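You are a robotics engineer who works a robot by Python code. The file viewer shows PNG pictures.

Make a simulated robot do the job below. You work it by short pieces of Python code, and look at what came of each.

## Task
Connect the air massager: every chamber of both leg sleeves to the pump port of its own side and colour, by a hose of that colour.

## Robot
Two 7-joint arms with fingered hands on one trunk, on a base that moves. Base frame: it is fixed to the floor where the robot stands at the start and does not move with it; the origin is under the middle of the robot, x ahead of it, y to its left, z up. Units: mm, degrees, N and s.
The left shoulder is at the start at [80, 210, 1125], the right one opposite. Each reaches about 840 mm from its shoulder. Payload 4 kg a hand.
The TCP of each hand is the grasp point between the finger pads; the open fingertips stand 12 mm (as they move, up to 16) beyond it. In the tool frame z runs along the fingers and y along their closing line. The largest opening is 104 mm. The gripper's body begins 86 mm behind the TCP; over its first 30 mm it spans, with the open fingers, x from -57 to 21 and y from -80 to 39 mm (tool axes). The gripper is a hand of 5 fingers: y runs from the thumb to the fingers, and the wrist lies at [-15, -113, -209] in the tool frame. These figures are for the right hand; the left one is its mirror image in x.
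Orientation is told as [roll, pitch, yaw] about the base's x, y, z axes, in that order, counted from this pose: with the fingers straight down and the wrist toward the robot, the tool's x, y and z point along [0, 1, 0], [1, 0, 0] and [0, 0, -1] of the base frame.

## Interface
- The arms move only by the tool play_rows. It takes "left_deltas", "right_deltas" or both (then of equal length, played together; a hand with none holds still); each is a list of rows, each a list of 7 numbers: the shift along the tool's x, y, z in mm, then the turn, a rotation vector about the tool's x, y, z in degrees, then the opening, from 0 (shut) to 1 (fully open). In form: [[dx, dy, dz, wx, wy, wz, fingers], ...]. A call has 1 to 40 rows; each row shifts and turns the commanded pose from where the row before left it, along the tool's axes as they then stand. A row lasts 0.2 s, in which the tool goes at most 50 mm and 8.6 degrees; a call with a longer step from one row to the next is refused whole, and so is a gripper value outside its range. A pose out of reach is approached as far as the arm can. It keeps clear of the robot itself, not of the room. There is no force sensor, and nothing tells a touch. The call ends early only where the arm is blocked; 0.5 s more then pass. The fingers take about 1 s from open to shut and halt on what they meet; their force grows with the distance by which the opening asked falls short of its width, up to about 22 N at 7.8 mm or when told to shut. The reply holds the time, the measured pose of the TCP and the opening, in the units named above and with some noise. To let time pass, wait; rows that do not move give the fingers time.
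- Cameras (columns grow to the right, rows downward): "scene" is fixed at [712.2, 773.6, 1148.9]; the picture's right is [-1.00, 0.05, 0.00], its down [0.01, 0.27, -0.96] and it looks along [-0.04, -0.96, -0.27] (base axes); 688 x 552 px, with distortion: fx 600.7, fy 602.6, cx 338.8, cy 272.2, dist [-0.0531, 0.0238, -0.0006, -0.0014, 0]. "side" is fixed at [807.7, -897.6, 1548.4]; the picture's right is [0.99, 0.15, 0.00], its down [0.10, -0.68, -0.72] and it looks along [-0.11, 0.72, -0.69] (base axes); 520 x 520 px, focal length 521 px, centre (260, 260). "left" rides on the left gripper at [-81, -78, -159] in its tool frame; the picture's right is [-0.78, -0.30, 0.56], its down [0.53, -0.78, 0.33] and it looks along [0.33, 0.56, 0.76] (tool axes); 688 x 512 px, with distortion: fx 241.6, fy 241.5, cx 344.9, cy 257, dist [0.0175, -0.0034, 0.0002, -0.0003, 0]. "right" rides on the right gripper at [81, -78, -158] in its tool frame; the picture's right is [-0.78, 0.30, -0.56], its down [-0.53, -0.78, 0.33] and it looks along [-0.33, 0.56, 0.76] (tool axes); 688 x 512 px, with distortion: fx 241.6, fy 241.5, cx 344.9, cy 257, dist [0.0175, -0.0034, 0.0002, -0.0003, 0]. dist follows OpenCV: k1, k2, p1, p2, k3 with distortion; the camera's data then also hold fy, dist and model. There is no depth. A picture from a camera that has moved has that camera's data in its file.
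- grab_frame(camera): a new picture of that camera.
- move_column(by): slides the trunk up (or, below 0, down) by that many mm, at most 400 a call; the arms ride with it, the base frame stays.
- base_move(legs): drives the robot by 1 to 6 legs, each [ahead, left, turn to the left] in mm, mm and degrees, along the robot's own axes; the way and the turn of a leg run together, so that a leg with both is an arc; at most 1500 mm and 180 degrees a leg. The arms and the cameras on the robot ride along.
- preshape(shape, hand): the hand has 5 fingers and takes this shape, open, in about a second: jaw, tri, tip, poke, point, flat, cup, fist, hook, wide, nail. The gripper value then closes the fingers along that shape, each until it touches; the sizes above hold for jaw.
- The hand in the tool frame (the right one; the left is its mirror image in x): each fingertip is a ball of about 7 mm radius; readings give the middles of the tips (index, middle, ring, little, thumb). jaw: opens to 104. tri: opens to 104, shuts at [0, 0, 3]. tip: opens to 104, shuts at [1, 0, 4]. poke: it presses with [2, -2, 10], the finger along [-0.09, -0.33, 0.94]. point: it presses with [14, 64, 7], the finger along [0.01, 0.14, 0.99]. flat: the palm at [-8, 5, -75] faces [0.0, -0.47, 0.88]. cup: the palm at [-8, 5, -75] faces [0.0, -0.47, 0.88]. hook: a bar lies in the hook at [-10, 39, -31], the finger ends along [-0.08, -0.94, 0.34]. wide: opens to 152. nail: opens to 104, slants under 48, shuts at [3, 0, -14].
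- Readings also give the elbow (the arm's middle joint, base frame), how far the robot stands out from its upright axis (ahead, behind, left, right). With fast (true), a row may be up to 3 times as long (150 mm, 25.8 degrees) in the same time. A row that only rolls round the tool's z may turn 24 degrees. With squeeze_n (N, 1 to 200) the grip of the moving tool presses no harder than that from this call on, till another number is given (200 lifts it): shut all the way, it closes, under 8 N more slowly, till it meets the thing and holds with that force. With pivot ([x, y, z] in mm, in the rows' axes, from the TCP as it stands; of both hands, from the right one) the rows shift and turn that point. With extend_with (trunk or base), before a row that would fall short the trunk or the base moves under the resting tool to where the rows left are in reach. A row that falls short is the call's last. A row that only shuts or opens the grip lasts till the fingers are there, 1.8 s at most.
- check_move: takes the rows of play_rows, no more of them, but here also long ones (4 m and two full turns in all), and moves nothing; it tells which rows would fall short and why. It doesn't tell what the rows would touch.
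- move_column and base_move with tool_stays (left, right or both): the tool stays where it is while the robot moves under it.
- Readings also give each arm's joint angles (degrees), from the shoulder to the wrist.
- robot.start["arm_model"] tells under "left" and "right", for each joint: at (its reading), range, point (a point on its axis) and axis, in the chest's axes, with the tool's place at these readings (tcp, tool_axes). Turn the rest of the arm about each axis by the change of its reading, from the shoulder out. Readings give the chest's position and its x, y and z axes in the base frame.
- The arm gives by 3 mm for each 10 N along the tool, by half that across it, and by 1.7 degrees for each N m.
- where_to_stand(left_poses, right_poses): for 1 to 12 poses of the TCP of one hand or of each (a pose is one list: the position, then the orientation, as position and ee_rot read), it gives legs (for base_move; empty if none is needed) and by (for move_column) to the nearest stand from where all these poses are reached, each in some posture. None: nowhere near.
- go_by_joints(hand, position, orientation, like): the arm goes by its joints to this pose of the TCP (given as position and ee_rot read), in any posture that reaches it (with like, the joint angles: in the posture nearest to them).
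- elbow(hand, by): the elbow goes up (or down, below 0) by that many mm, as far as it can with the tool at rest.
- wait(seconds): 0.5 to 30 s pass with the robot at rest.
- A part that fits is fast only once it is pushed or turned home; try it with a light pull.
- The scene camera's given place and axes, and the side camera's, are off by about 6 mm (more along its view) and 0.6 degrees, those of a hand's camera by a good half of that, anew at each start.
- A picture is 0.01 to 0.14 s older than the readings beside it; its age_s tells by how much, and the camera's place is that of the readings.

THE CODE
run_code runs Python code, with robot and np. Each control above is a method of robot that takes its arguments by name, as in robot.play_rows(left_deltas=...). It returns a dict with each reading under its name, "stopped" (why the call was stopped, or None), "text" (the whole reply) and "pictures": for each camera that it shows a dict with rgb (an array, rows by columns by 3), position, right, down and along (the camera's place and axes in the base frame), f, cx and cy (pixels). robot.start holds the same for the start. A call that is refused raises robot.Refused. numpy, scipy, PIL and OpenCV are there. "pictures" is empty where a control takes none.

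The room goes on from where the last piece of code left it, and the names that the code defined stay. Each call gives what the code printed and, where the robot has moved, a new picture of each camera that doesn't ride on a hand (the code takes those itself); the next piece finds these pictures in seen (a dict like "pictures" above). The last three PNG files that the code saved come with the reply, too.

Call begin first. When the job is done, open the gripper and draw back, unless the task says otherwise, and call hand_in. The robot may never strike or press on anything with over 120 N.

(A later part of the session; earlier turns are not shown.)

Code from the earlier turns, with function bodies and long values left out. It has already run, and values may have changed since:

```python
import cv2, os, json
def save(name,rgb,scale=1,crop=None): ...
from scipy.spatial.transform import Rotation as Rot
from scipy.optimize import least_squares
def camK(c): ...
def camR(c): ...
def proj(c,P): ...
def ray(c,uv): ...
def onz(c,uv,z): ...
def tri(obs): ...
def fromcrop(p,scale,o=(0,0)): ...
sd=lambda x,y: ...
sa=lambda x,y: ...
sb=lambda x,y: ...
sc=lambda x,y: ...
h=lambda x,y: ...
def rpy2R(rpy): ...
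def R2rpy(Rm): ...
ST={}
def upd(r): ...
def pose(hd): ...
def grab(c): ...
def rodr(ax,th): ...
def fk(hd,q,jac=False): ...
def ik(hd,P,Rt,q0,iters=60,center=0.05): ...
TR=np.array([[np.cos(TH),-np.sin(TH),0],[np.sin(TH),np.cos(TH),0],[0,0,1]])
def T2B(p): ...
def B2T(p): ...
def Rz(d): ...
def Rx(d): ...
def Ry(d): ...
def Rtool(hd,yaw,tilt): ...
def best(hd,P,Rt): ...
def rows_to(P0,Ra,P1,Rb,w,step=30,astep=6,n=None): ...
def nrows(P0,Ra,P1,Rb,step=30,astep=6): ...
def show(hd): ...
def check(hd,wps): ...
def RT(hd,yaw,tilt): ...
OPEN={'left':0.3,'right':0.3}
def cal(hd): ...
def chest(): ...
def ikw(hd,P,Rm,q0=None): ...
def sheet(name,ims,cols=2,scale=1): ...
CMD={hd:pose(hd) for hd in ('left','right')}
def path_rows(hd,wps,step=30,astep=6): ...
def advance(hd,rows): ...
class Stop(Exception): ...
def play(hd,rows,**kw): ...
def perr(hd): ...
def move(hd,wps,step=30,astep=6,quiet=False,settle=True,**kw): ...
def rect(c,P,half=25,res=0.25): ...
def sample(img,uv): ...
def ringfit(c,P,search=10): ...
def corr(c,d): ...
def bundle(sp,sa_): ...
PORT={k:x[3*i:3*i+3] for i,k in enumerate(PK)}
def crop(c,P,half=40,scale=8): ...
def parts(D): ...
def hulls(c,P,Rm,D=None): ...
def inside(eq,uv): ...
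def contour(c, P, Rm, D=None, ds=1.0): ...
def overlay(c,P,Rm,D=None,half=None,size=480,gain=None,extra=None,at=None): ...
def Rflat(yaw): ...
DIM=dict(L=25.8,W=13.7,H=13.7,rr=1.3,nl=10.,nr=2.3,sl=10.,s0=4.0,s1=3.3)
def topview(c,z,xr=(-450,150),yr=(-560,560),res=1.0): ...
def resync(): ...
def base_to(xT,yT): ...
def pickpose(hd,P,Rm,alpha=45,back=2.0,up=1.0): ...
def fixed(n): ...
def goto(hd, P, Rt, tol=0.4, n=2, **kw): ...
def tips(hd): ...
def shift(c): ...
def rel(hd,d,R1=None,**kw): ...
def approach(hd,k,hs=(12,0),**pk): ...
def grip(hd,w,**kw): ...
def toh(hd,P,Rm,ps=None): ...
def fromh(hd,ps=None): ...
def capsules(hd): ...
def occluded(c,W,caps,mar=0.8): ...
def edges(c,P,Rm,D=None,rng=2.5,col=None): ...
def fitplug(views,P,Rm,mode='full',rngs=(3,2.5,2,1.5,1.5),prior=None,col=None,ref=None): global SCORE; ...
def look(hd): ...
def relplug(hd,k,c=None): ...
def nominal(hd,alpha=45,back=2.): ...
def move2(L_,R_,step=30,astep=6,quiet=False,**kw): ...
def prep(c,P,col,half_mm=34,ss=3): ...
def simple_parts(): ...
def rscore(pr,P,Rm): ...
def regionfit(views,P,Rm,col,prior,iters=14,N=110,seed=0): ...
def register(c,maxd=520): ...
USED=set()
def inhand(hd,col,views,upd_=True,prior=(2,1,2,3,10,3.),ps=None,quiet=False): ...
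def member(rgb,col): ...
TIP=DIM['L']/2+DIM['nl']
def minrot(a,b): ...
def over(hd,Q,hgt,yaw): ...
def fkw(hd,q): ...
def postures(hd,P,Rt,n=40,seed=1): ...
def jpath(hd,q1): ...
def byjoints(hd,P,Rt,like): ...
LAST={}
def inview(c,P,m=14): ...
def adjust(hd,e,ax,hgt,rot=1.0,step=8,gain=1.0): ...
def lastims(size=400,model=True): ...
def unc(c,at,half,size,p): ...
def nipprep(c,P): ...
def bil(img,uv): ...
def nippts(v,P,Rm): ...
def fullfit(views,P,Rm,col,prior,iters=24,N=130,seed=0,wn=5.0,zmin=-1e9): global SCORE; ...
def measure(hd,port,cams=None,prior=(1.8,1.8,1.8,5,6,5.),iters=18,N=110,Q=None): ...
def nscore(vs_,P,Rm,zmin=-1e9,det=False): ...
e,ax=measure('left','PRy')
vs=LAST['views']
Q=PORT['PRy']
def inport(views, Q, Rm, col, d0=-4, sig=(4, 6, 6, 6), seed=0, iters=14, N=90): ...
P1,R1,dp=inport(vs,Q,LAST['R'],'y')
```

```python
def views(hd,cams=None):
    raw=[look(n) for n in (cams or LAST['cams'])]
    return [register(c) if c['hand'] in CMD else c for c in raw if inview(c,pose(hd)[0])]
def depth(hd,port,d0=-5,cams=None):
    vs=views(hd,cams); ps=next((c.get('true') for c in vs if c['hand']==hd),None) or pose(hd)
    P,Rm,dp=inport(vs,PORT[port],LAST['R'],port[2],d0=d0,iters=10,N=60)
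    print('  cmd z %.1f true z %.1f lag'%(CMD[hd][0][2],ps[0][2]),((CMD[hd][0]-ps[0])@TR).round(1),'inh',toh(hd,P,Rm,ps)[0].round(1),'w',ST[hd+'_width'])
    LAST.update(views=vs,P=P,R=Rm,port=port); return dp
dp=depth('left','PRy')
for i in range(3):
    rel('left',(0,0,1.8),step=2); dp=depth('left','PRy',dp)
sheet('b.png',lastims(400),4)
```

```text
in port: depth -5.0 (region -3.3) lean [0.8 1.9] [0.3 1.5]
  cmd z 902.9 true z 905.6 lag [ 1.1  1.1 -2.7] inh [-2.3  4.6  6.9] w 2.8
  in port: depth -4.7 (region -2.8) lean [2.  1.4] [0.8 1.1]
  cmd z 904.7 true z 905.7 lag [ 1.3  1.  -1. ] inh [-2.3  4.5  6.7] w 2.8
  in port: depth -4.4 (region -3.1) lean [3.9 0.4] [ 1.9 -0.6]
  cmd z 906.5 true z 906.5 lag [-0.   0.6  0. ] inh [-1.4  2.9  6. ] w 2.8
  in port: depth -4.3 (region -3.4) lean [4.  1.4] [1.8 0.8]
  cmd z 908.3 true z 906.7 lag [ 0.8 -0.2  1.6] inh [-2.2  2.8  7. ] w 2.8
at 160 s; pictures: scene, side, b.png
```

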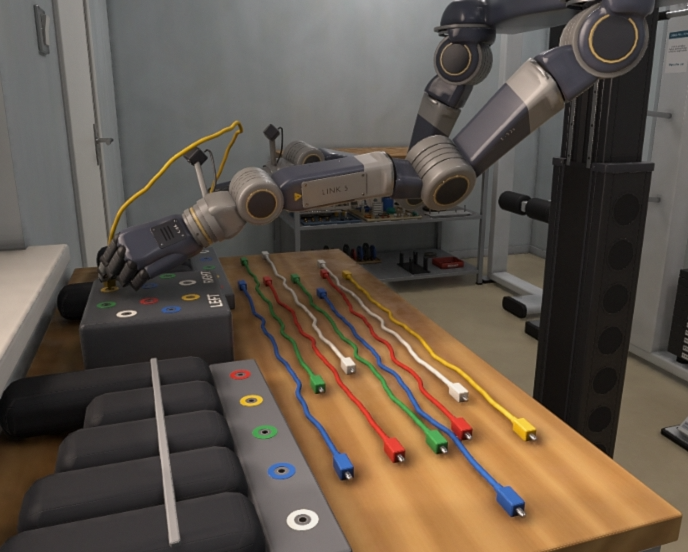

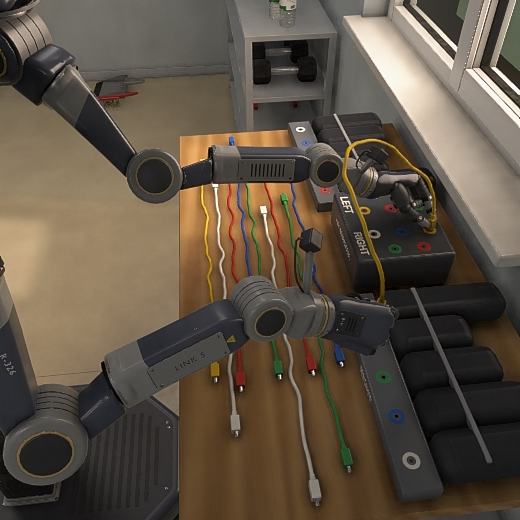

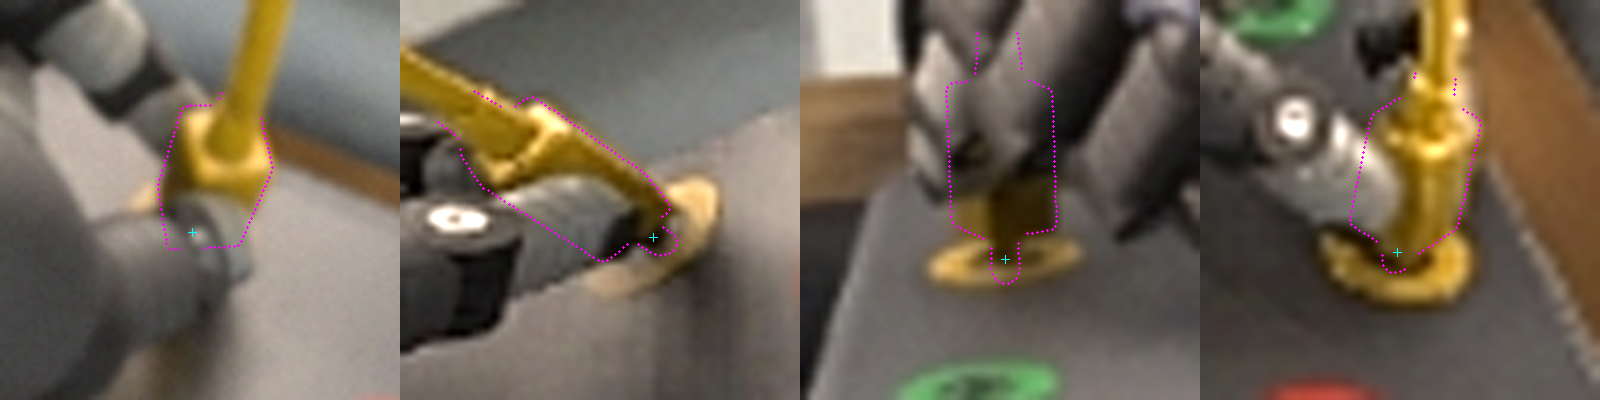

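```python
ims=[]
def sceneshot(): 
    a=[c for c in LAST['views'] if c['hand']=='scene'][0]; Q=PORT[LAST['port']]
    return overlay(a,None,None,at=Q+[0,0,8],half=14,size=400,extra=[Q,Q+[0,0,5],Q+[0,0,10]])
ims.append(sceneshot())
rel('left',(0,0,-8.5),step=3); dp=depth('left','PRy',dp); ims.append(sceneshot())
for i in range(2):
    rel('left',(0,0,-2.2),step=2); dp=depth('left','PRy',dp); ims.append(sceneshot())
rel('left',(0,0,3),step=3)
sheet('b.png',lastims(400)+ims,4)
```

```text
left T [ 54.94 -35.71 905.3 ] rpy [-49.1  -7.6  54.6] w 2.8 q [-23.  52.  44.  38. -20. -19.  42.] elb [-452.  -13. 1039.]
  err [-1.36 -0.05 -5.5 ] [ 0.01  0.62 -0.03]
  in port: depth -4.3 (region -2.6) lean [2.2 1.7] [0.6 1.1]
  cmd z 899.8 true z 904.3 lag [-2.  -0.2 -4.5] inh [-3.2  1.3  4.3] w 2.8
left T [ 55.06 -35.23 904.9 ] rpy [-49.2  -7.5  54.7] w 2.8 q [-23.  52.  44.  38. -20. -19.  42.] elb [-452.  -13. 1039.]
  err [-1.36 -0.55 -7.3 ] [ 0.15  0.64 -0.12]
  in port: depth -5.0 (region -3.1) lean [1.  0.7] [0.2 0.4]
  cmd z 897.6 true z 904.4 lag [-1.3 -0.3 -6.8] inh [-2.9  2.2  5.4] w 2.8
left T [ 53.73 -34.77 906.5 ] rpy [-49.3  -7.7  54.7] w 2.8 q [-23.  52.  44.  38. -20. -18.  42.] elb [-450.  -13. 1039.]
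  err [  0.04  -0.65 -11.1 ] [ 0.04  0.84 -0.11]
  in port: depth -5.1 (region -1.8) lean [ 1.2 -0.2] [ 0.5 -0.8]
  cmd z 895.4 true z 906.3 lag [  0.7  -1.1 -10.9] inh [-2.3  3.1  8.1] w 2.8
left T [ 53.84 -34.39 906.6 ] rpy [-49.   -7.6  54.6] w 2.8 q [-23.  52.  44.  38. -20. -19.  41.] elb [-450.  -13. 1039.]
  err [ 0.04 -1.05 -8.2 ] [-0.05  0.54 -0.05]
at 165 s; pictures: scene, side, b.png
```

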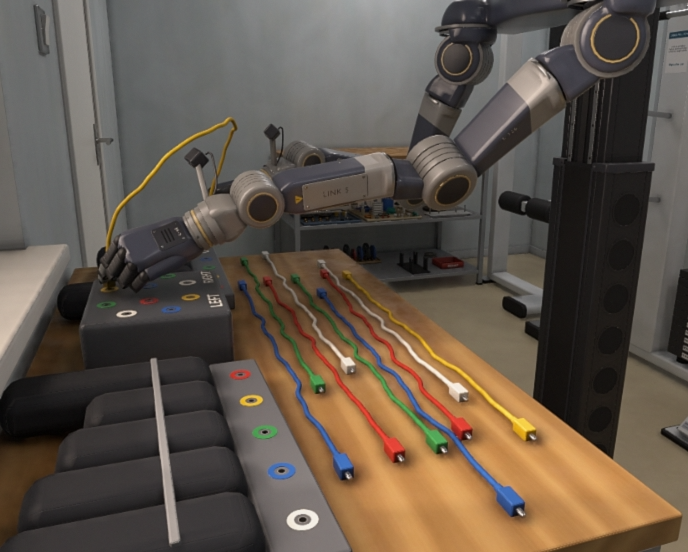

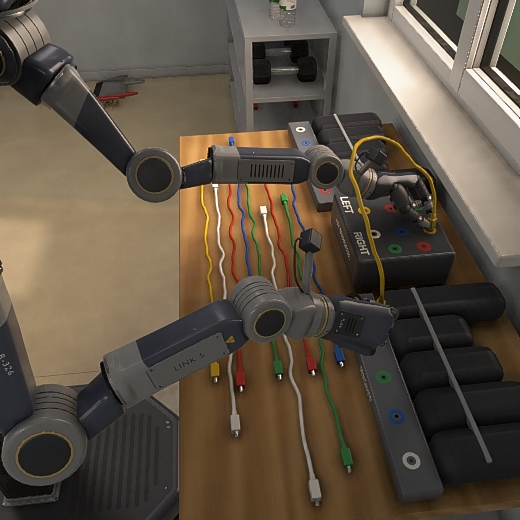

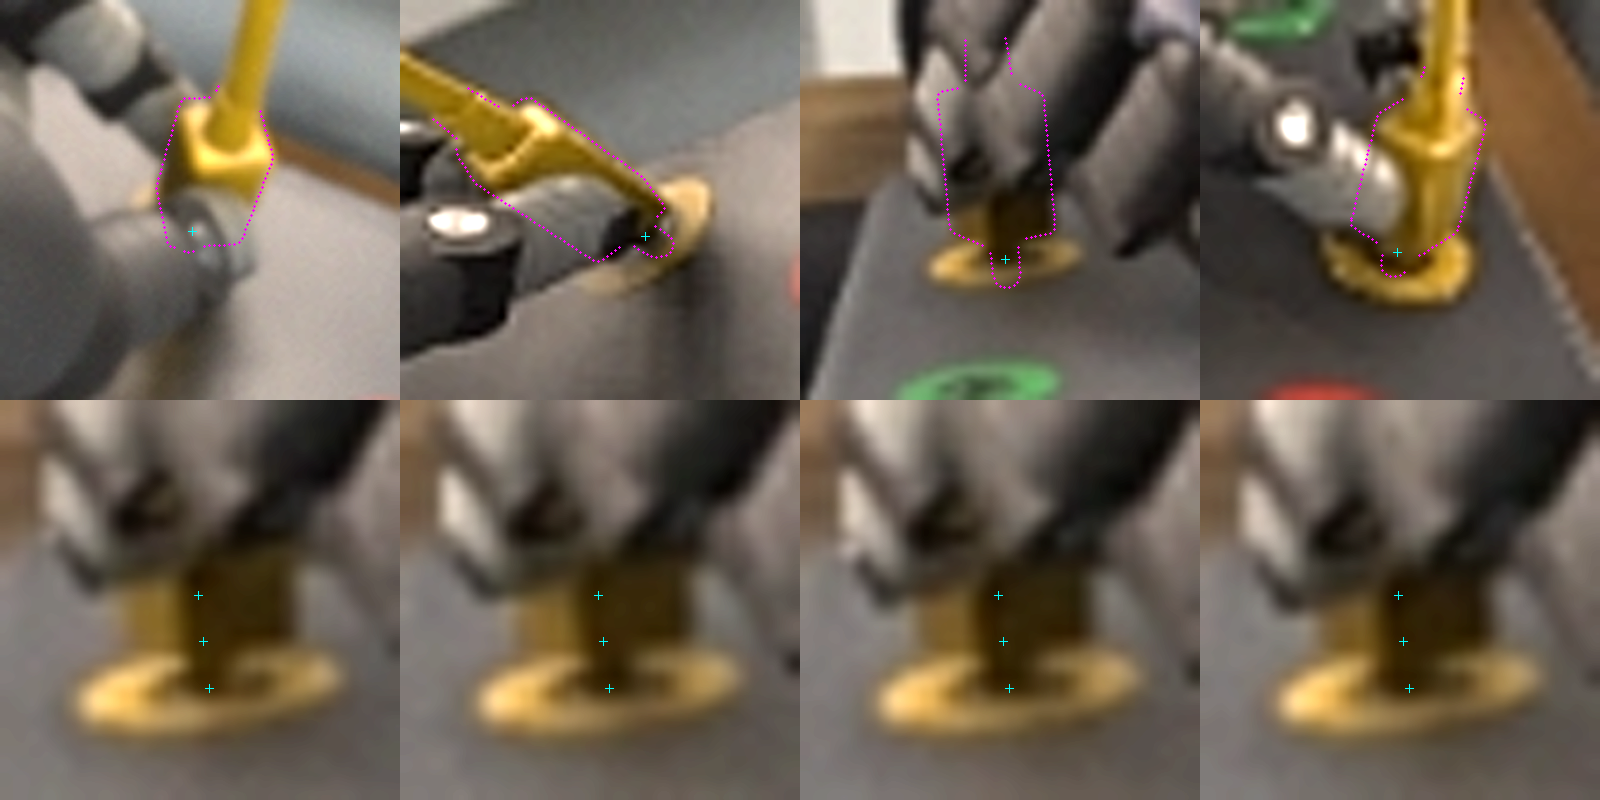

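```python
rel('left',(0,0,7),step=3)
rr,a,b=look('right'),look('scene'),look('side')
P,Rm=pose('left')
kn=[P+Rm@np.array([x_,36,z_]) for x_,z_ in ((10,-31),(28,-35),(46,-50))]
print([B2T(k).round() for k in kn],B2T(tips('left')).round(),perr('left'))
ex=kn+[np.r_[k[:2],885.6] for k in kn]
at=PORT['PRy']+TR@np.array([-50,30,15])
sheet('b.png',[overlay(rr,None,None,at=at,half=80,size=640,extra=ex),overlay(a,None,None,at=at,half=60,size=640,extra=ex),overlay(b,None,None,at=at,half=50,size=640,extra=ex)],3,0.85)
```

```text
[array([ 61.,  10., 925.]), array([ 52.,  22., 914.]), array([ 38.,  40., 910.])] [[ 67. -30. 907.]
 [ 18.  -2. 939.]
 [  6.  11. 931.]
 [ -1.  19. 925.]
 [ 49. -43. 904.]] (array([ 0.04, -0.15, -1.8 ]), array([0.11, 0.06, 0.11]))
at 166 s; pictures: scene, side, b.png
```

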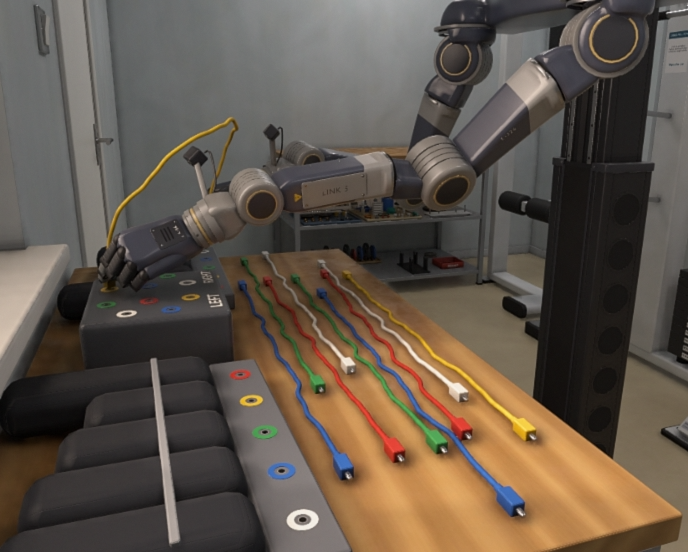

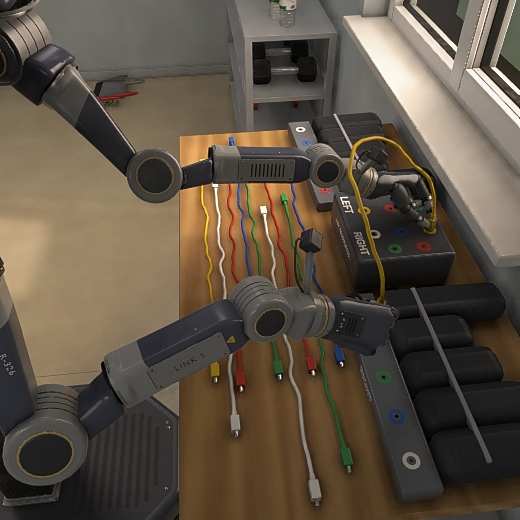

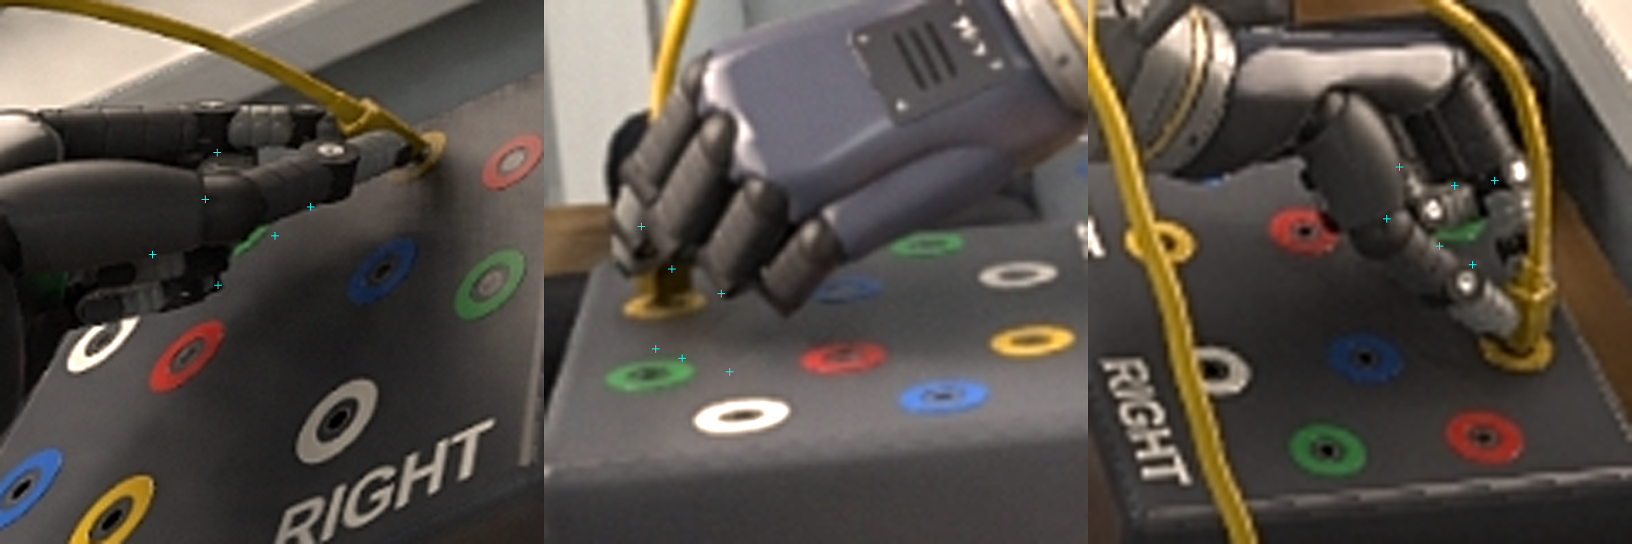

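```python
def turn_about(hd,C,rv,d=(0,0,0),step=3,astep=2,settle=False):
    P,Rm=CMD[hd]; dR=Rot.from_rotvec(np.radians(rv)).as_matrix()
    rows=path_rows(hd,[(C+dR@(P-C)+np.array(d),dR@Rm)],step,astep)+([[0,0,0,0,0,0,OPEN[hd]]] if settle else [])
    play(hd,rows)
Q=PORT['PRy']
rel('left',(0,0,-3),step=3)
base=(CMD['left'][0].copy(),CMD['left'][1].copy()); C=Q+[0,0,-4.5]
for rv in [(4,0,0),(0,4,0),(-4,0,0),(0,-4,0),(0,0,0)]:
    dR=Rot.from_rotvec(np.radians(TR@np.array(rv,float))).as_matrix()
    move('left',[(C+dR@(base[0]-C),dR@base[1])],step=3,astep=2,quiet=True) if False else play('left',path_rows('left',[(C+dR@(base[0]-C),dR@base[1])],3,2)+[[0,0,0,0,0,0,0]])
    print(rv); dp=depth('left','PRy',dp)
im=sceneshot()
rel('left',(0,0,3),step=3)
sheet('b.png',lastims(400)[:2]+[lastims(400)[3],im],4)
```

```text
left T [ 53.2  -35.25 906.9 ] rpy [-48.8  -7.4  54.5] w 2.8 q [-24.  52.  44.  39. -20. -20.  41.] elb [-453.  -14. 1038.]
  err [ 0.44 -0.05 -4.5 ] [-0.    0.26  0.03]
(4, 0, 0)
  in port: depth -5.3 (region -4.1) lean [4.3 1.1] [3.4 0.5]
  cmd z 902.5 true z 905.0 lag [ 2.3 -1.5 -2.5] inh [-3.2  4.1  7.3] w 2.8
(0, 4, 0)
  in port: depth -5.4 (region -3.0) lean [-1.1 -0.7] [-3.6 -1.9]
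  cmd z 902.9 true z 906.3 lag [-0.6 -2.3 -3.5] inh [-2.4  1.1  7.5] w 2.8
(-4, 0, 0)
  in port: depth -5.6 (region -3.4) lean [ 1.2 -5. ] [ 1.2 -5.3]
  cmd z 902.2 true z 904.1 lag [ 0.2 -1.1 -1.9] inh [-3.3  3.   6.8] w 2.5
(0, -4, 0)
  in port: depth -5.5 (region -4.2) lean [ 6.3 -0.3] [ 4.9 -1.1]
  cmd z 901.8 true z 906.0 lag [-0.7 -3.1 -4.2] inh [-2.5  0.5  8.5] w 2.5
(0, 0, 0)
  in port: depth -5.0 (region -2.4) lean [ 3.8 -1.3] [ 2.  -2.2]
  cmd z 902.4 true z 904.9 lag [ 0.4 -1.  -2.5] inh [-2.8  2.7  6.2] w 2.5
at 175 s; pictures: scene, side, b.png
```

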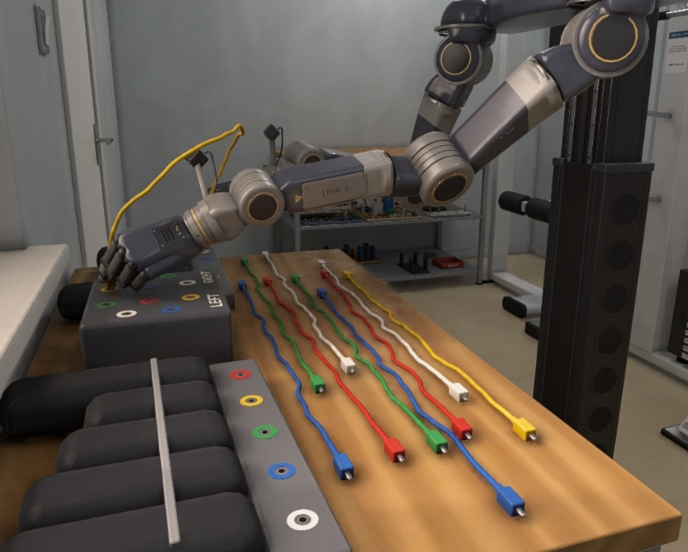

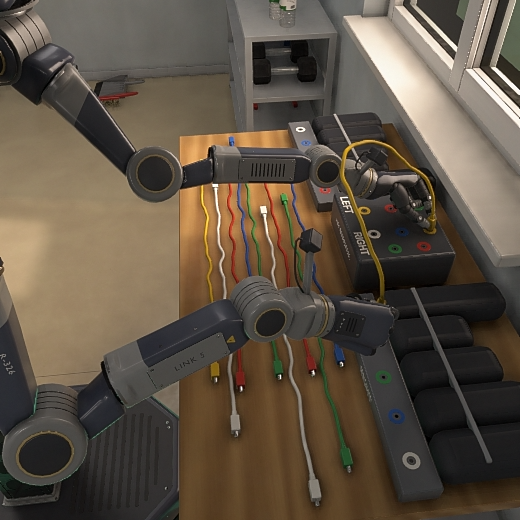

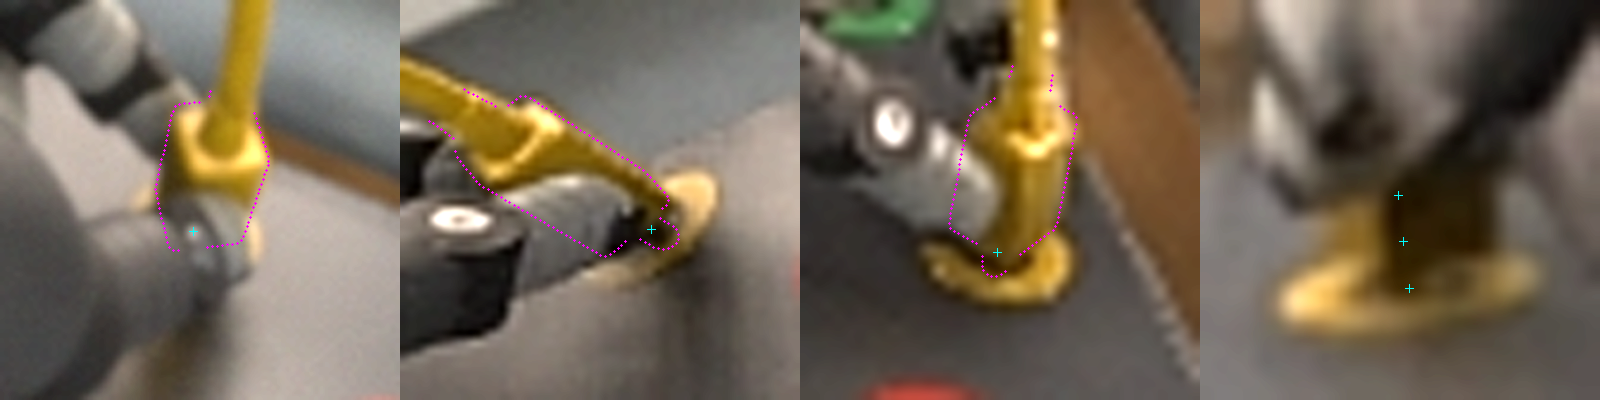

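```python
ims=[]
for i in range(4):
    play('left',path_rows('left',[(CMD['left'][0]+[0,0,1.5],None)])+[[0,0,0,0,0,0,0]]); dp=depth('left','PRy',dp); ims.append(sceneshot())
    if dp>-3.3: break
sheet('b.png',ims,4)
```

```text
in port: depth -5.6 (region -4.4) lean [3.  0.4] [ 0.6 -0.3]
  cmd z 906.9 true z 904.1 lag [-1.1 -1.1  2.8] inh [-3.   1.4  5.7] w 2.5
  in port: depth -5.7 (region -4.0) lean [3.6 2.8] [1.  1.9]
  cmd z 908.4 true z 907.6 lag [-1.  -0.8  0.8] inh [-0.5  0.6  8.2] w 2.5
  in port: depth -5.5 (region -3.3) lean [4.9 2.2] [1.3 0.6]
  cmd z 909.9 true z 907.7 lag [-0.7 -1.3  2.2] inh [-0.7  0.4  8.3] w 2.3
  in port: depth -0.3 (region 1.4) lean [2.5 1.1] [1.2 0. ]
  cmd z 911.4 true z 910.7 lag [-0.9 -0.5  0.7] inh [-1.9  1.6  6.4] w 2.4
at 178 s; pictures: scene, side, b.png
```

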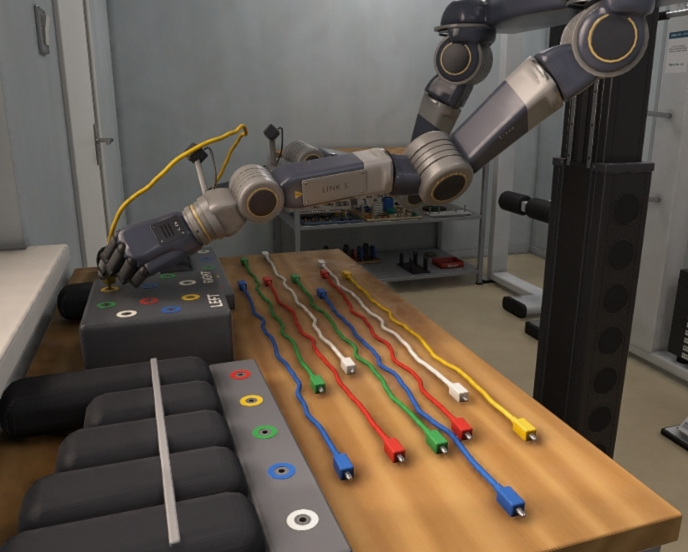

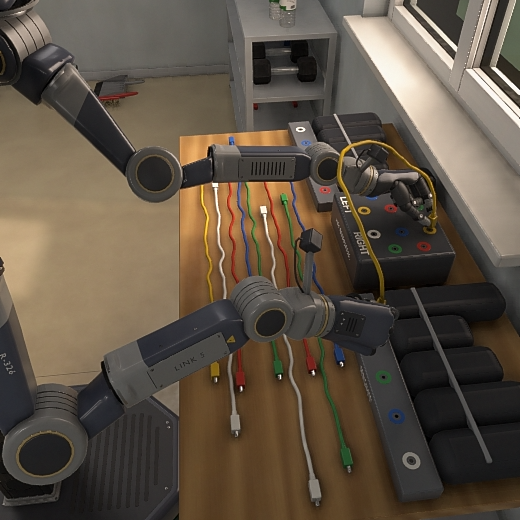

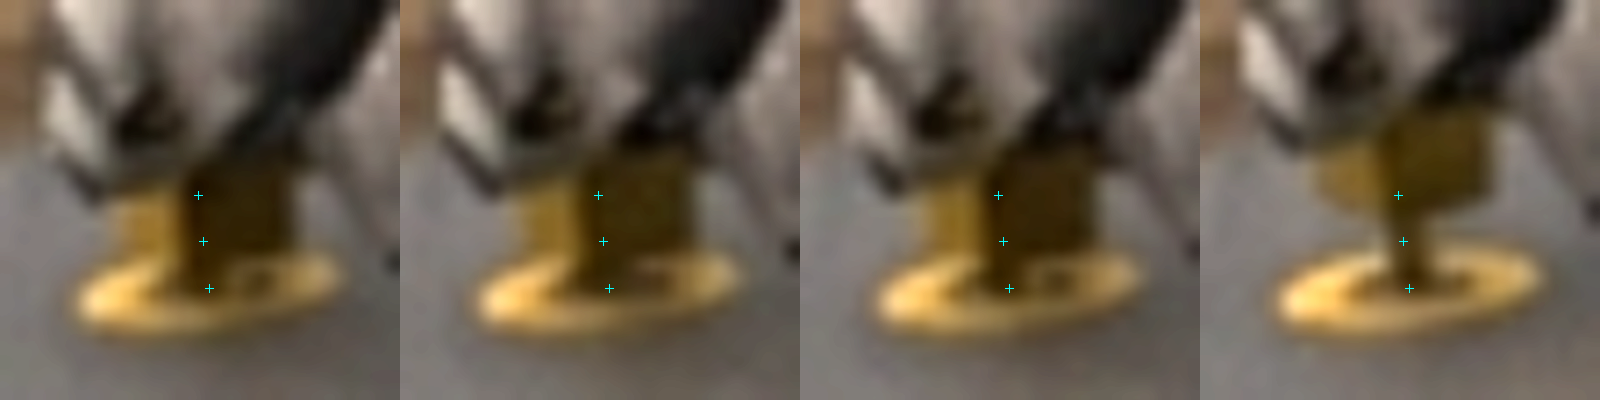

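```python
r=play('left',path_rows('left',[(CMD['left'][0]+[0,0,-13],None)],step=14)+[[0,0,0,0,0,0,0]]*2); print(r['text'][:400])
dp=depth('left','PRy',-6); ims=[sceneshot()]
play('left',path_rows('left',[(CMD['left'][0]+[0,0,3],None)],step=14)+[[0,0,0,0,0,0,0]]*2)
dp=depth('left','PRy',dp); ims.append(sceneshot())
sheet('b.png',ims+lastims(400)[1::2],4)
```

```text
time: 179.2
left_position: [1011.5, -70.7, 903.7]
left_ee_rot: [-49.0, -7.9, 54.8]
left_width: 2.6
left_shape: tip
left_fingertips: [[-1.7, 12.5, 4.7], [7.9, -2.4, -57.7], [24.9, -4.2, -66.2], [37.1, -5.3, -70.0], [-2.7, -8.8, 4.1]]
left_joint angles: [-24.5, 53.2, 49.0, 37.9, -21.4, -17.9, 38.3]
left_elbow: [520.7, -190.0, 1044.5]
right_position: [910.3, -328.3, 924.9]
right_ee_rot: [53.0, -1.8, 
  in port: depth -4.6 (region -2.6) lean [ 2.4 -2.5] [ 0.3 -3.1]
  cmd z 898.4 true z 903.4 lag [-0.6 -3.1 -5. ] inh [-5.   1.4  5.5] w 2.6
  in port: depth -4.2 (region -1.5) lean [ 2.4 -1. ] [-0.2 -1.5]
  cmd z 901.4 true z 905.9 lag [-0.6 -1.4 -4.5] inh [-2.8  2.   6.2] w 2.3
at 181 s; pictures: scene, side, b.png
```

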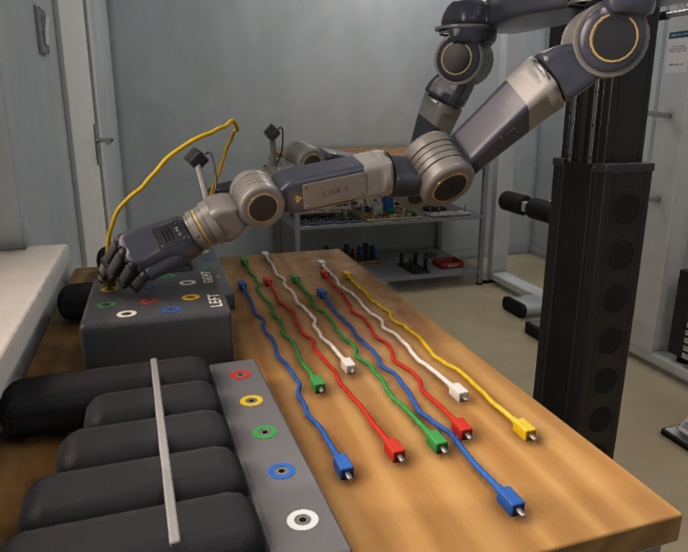

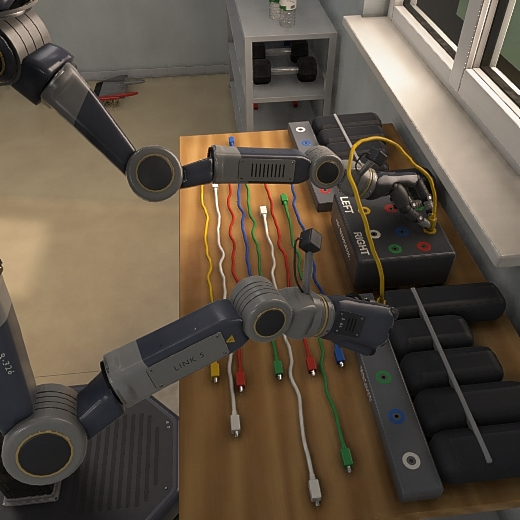

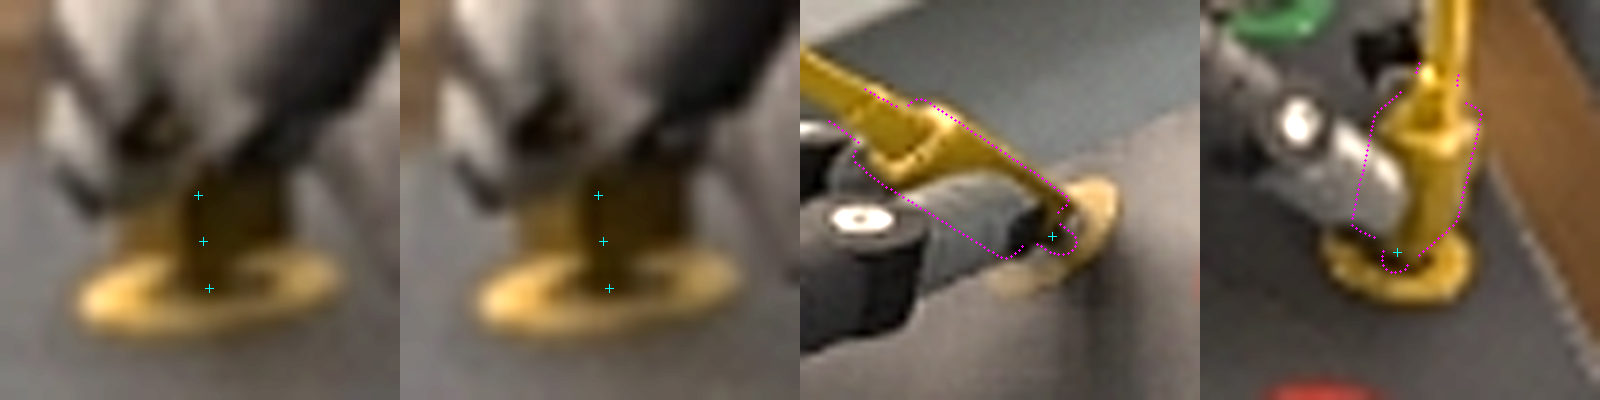

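```python
ims=[]
play('left',path_rows('left',[(CMD['left'][0]+[0,0,3.5],None)],step=4)+[[0,0,0,0,0,0,0]])
for i in range(5):
    dp=depth('left','PRy',dp); ims.append(sceneshot())
    if dp>-2.5 or i==4: break
    play('left',path_rows('left',[(CMD['left'][0]+[0,0,1.3],None)])+[[0,0,0,0,0,0,0]])
sheet('b.png',ims,5,0.8)
```

```text
in port: depth -5.0 (region -3.5) lean [1.4 1.3] [1.4 1.2]
  cmd z 904.9 true z 905.9 lag [ 0.5 -0.1 -1. ] inh [-2.4  3.3  7.3] w 2.3
  in port: depth -4.5 (region -3.9) lean [4.5 1.5] [2.3 0.8]
  cmd z 906.2 true z 905.0 lag [1.4 0.9 1.2] inh [-2.9  4.   5.9] w 2.3
  in port: depth -4.9 (region -3.8) lean [4.9 1.5] [3.4 0.7]
  cmd z 907.5 true z 906.8 lag [ 1.9 -1.8  0.7] inh [-2.9  2.3  8.9] w 2.2
  in port: depth -4.7 (region -3.9) lean [6.5 2.1] [4.5 1. ]
  cmd z 908.8 true z 907.1 lag [ 2.1 -1.6  1.7] inh [-2.7  2.   8.7] w 2.2
  in port: depth -5.0 (region -3.4) lean [7.4 2.5] [4.6 1.2]
  cmd z 910.1 true z 905.9 lag [ 1.7 -0.6  4.2] inh [-2.6  2.2  7.4] w 2.2
at 184 s; pictures: scene, side, b.png
```

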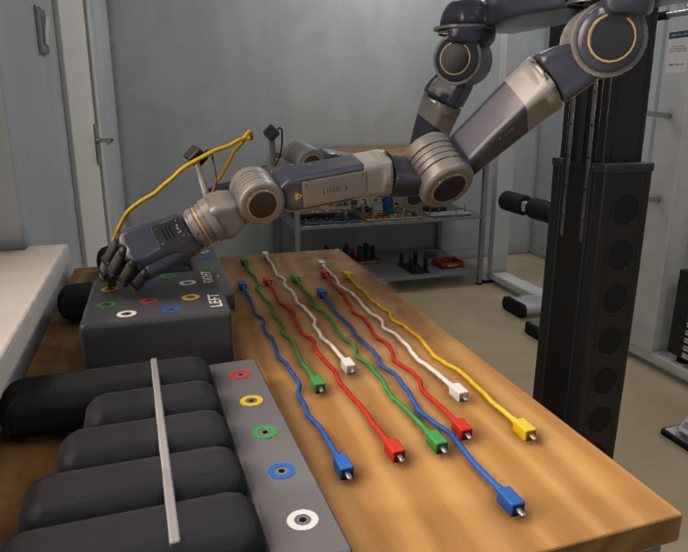

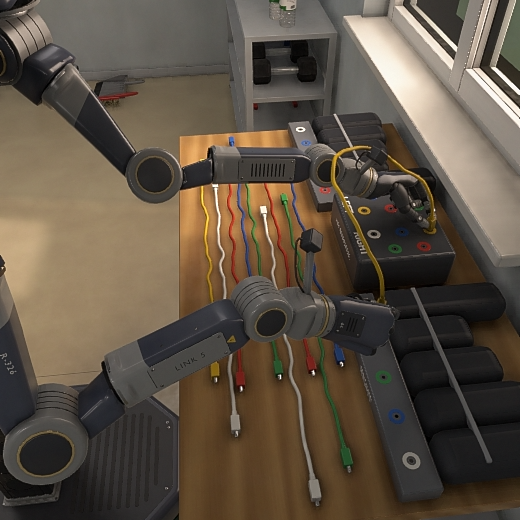

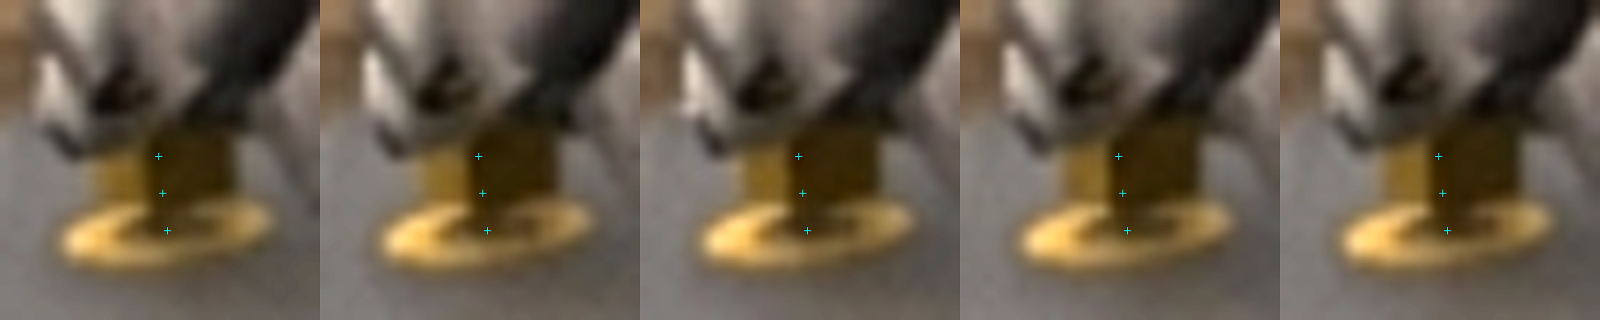

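```python
play('left',path_rows('left',[(CMD['left'][0]+[0,0,-7],None)],step=3)+[[0,0,0,0,0,0,0]])
dp=depth('left','PRy',dp)
P,Rm=CMD['right']; keepR=(P.copy(),Rm.copy())
move('right',[(P+TR@np.array([70,-20,20]),rodr(TR@np.array([0.4,1,0]),np.radians(25))@Rm)],step=15,astep=4)
a1=look('scene');b1=look('side')
move('right',[keepR],step=10,astep=3)
dp=depth('left','PRy',dp)
sheet('b.png',[a1['rgb'][:400,:400],b1['rgb'][:400,120:]],2)
```

```text
in port: depth -4.4 (region -2.7) lean [6.6 1.4] [4.5 0.1]
  cmd z 903.1 true z 905.1 lag [ 1.1 -2.2 -1.9] inh [-4.2  1.3  6.9] w 2.2
right T [ -37.54 -275.9   946.8 ] rpy [ 47.3  22.6 -21.4] w 10.0 q [ 31.  55. -54.  62.  48. -56.  75.] elb [-463. -468. 1050.]
  err [ 1.53  1.29 -1.35] [-0.24 -0.04 -0.05]
right T [-108.27 -255.07  925.5 ] rpy [ 53.3  -1.8 -20.7] w 10.0 q [ 46.  27. -64.  89.  12. -39.  78.] elb [-581. -435.  962.]
  err [ 2.44  0.68 -0.05] [-0.17  0.05  0.27]
  in port: depth -5.1 (region -2.6) lean [ 3.2 -0.4] [ 2.  -1.1]
  cmd z 903.1 true z 904.4 lag [ 0.  -0.5 -1.3] inh [-3.   2.8  5.7] w 3.1
at 191 s; pictures: scene, side, b.png
```

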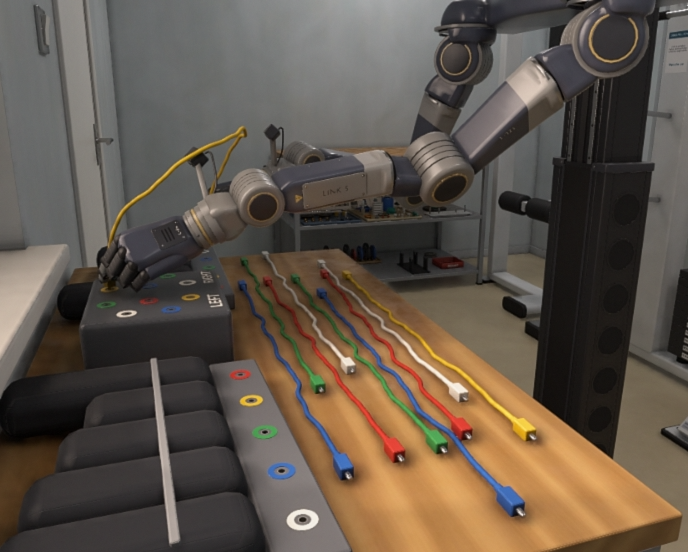

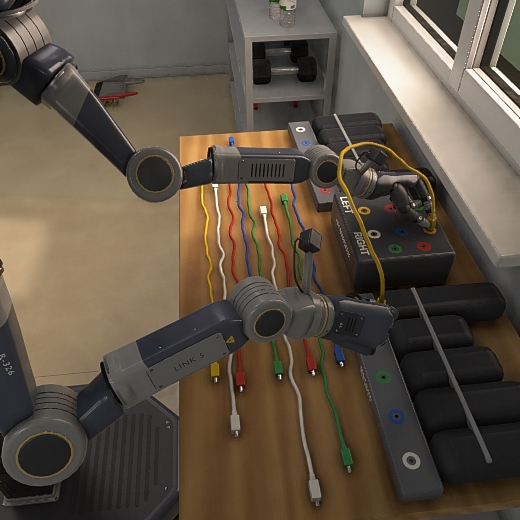

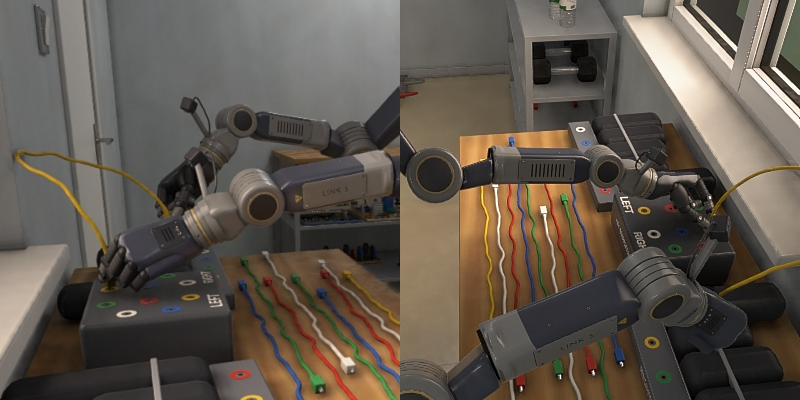

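```python
play('left',path_rows('left',[(CMD['left'][0]+[0,0,1.5],None)],step=3)+[[0,0,0,0,0,0,0]])
grip('left',0.14); grip('left',0.28); upd(robot.wait(seconds=1.0))
LAST['cams']=['left','right','scene','side']; dp=depth('left','PRy',dp)
sheet('b.png',lastims(400)+lastims(400,False),4)
```

```text
in port: depth -4.5 (region -3.6) lean [4.6 0.3] [3.6 0. ]
  cmd z 904.6 true z 904.6 lag [ 0.2 -0.9  0. ] inh [-3.5  2.2  5.6] w 28.9
at 196 s; pictures: scene, side, b.png
```

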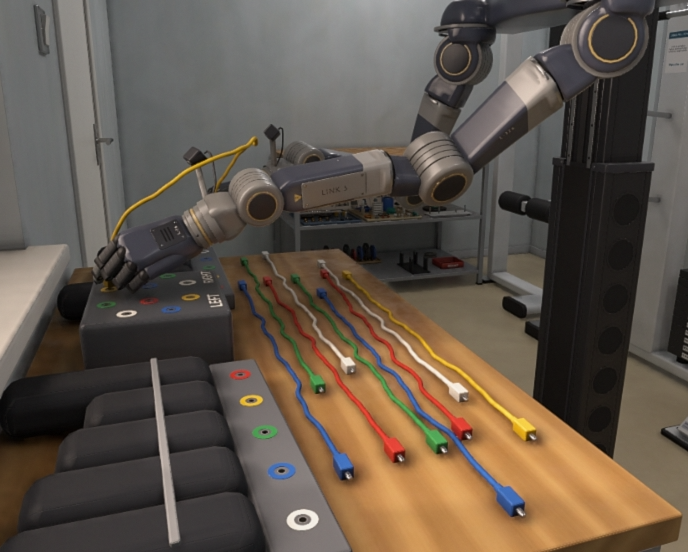

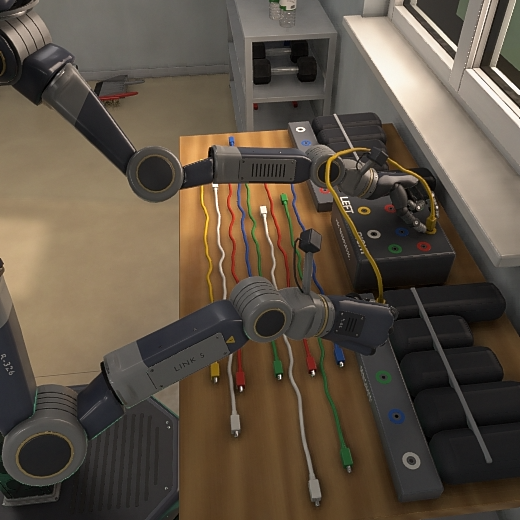

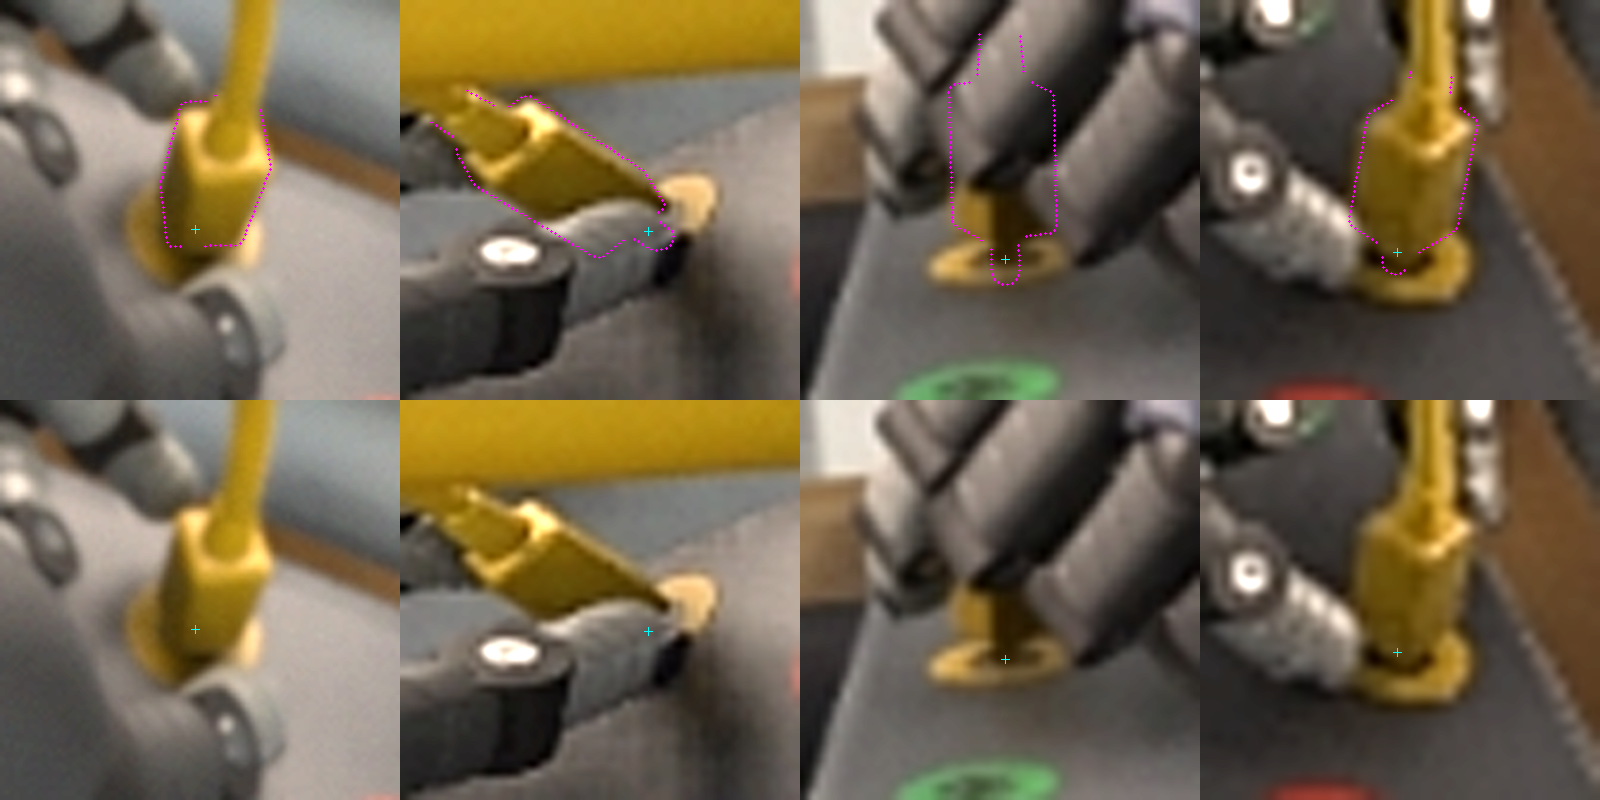

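```python
USED.add('PRy')
P,Rm=CMD['left']
move('left',[(P+TR@np.array([-20,28,12]),None),(P+TR@np.array([-60,130,30]),None),(P+TR@np.array([-160,200,70]),None)],step=20)
a,b,rr,l=look('scene'),look('side'),register(look('right')),register(look('left'))
P1,R1,dp=inport([a,b,rr,l],PORT['PRy'],LAST['R'],'y')
sheet('b.png',[overlay(c,P1,R1,size=400,extra=[PORT['PRy']]) for c in (a,b,rr,l)]+[overlay(c,None,None,at=P1,size=400) for c in (a,b,rr,l)],4)
sheet('c.png',[l['rgb'],rr['rgb']],2)
```

```text
left T [-107.27  164.09  975.1 ] rpy [-48.5  -7.6  54.6] w 28.9 q [-15.  29.  46.  91.  18. -60.  14.] elb [-531.   45.  963.]
  err [ 0.73  0.7  -0.5 ] [-0.34  0.13 -0.11]
  in port: depth -5.1 (region -4.4) lean [5.5 0.6] [5.6 0.8]
at 200 s; pictures: scene, side, b.png, c.png
```

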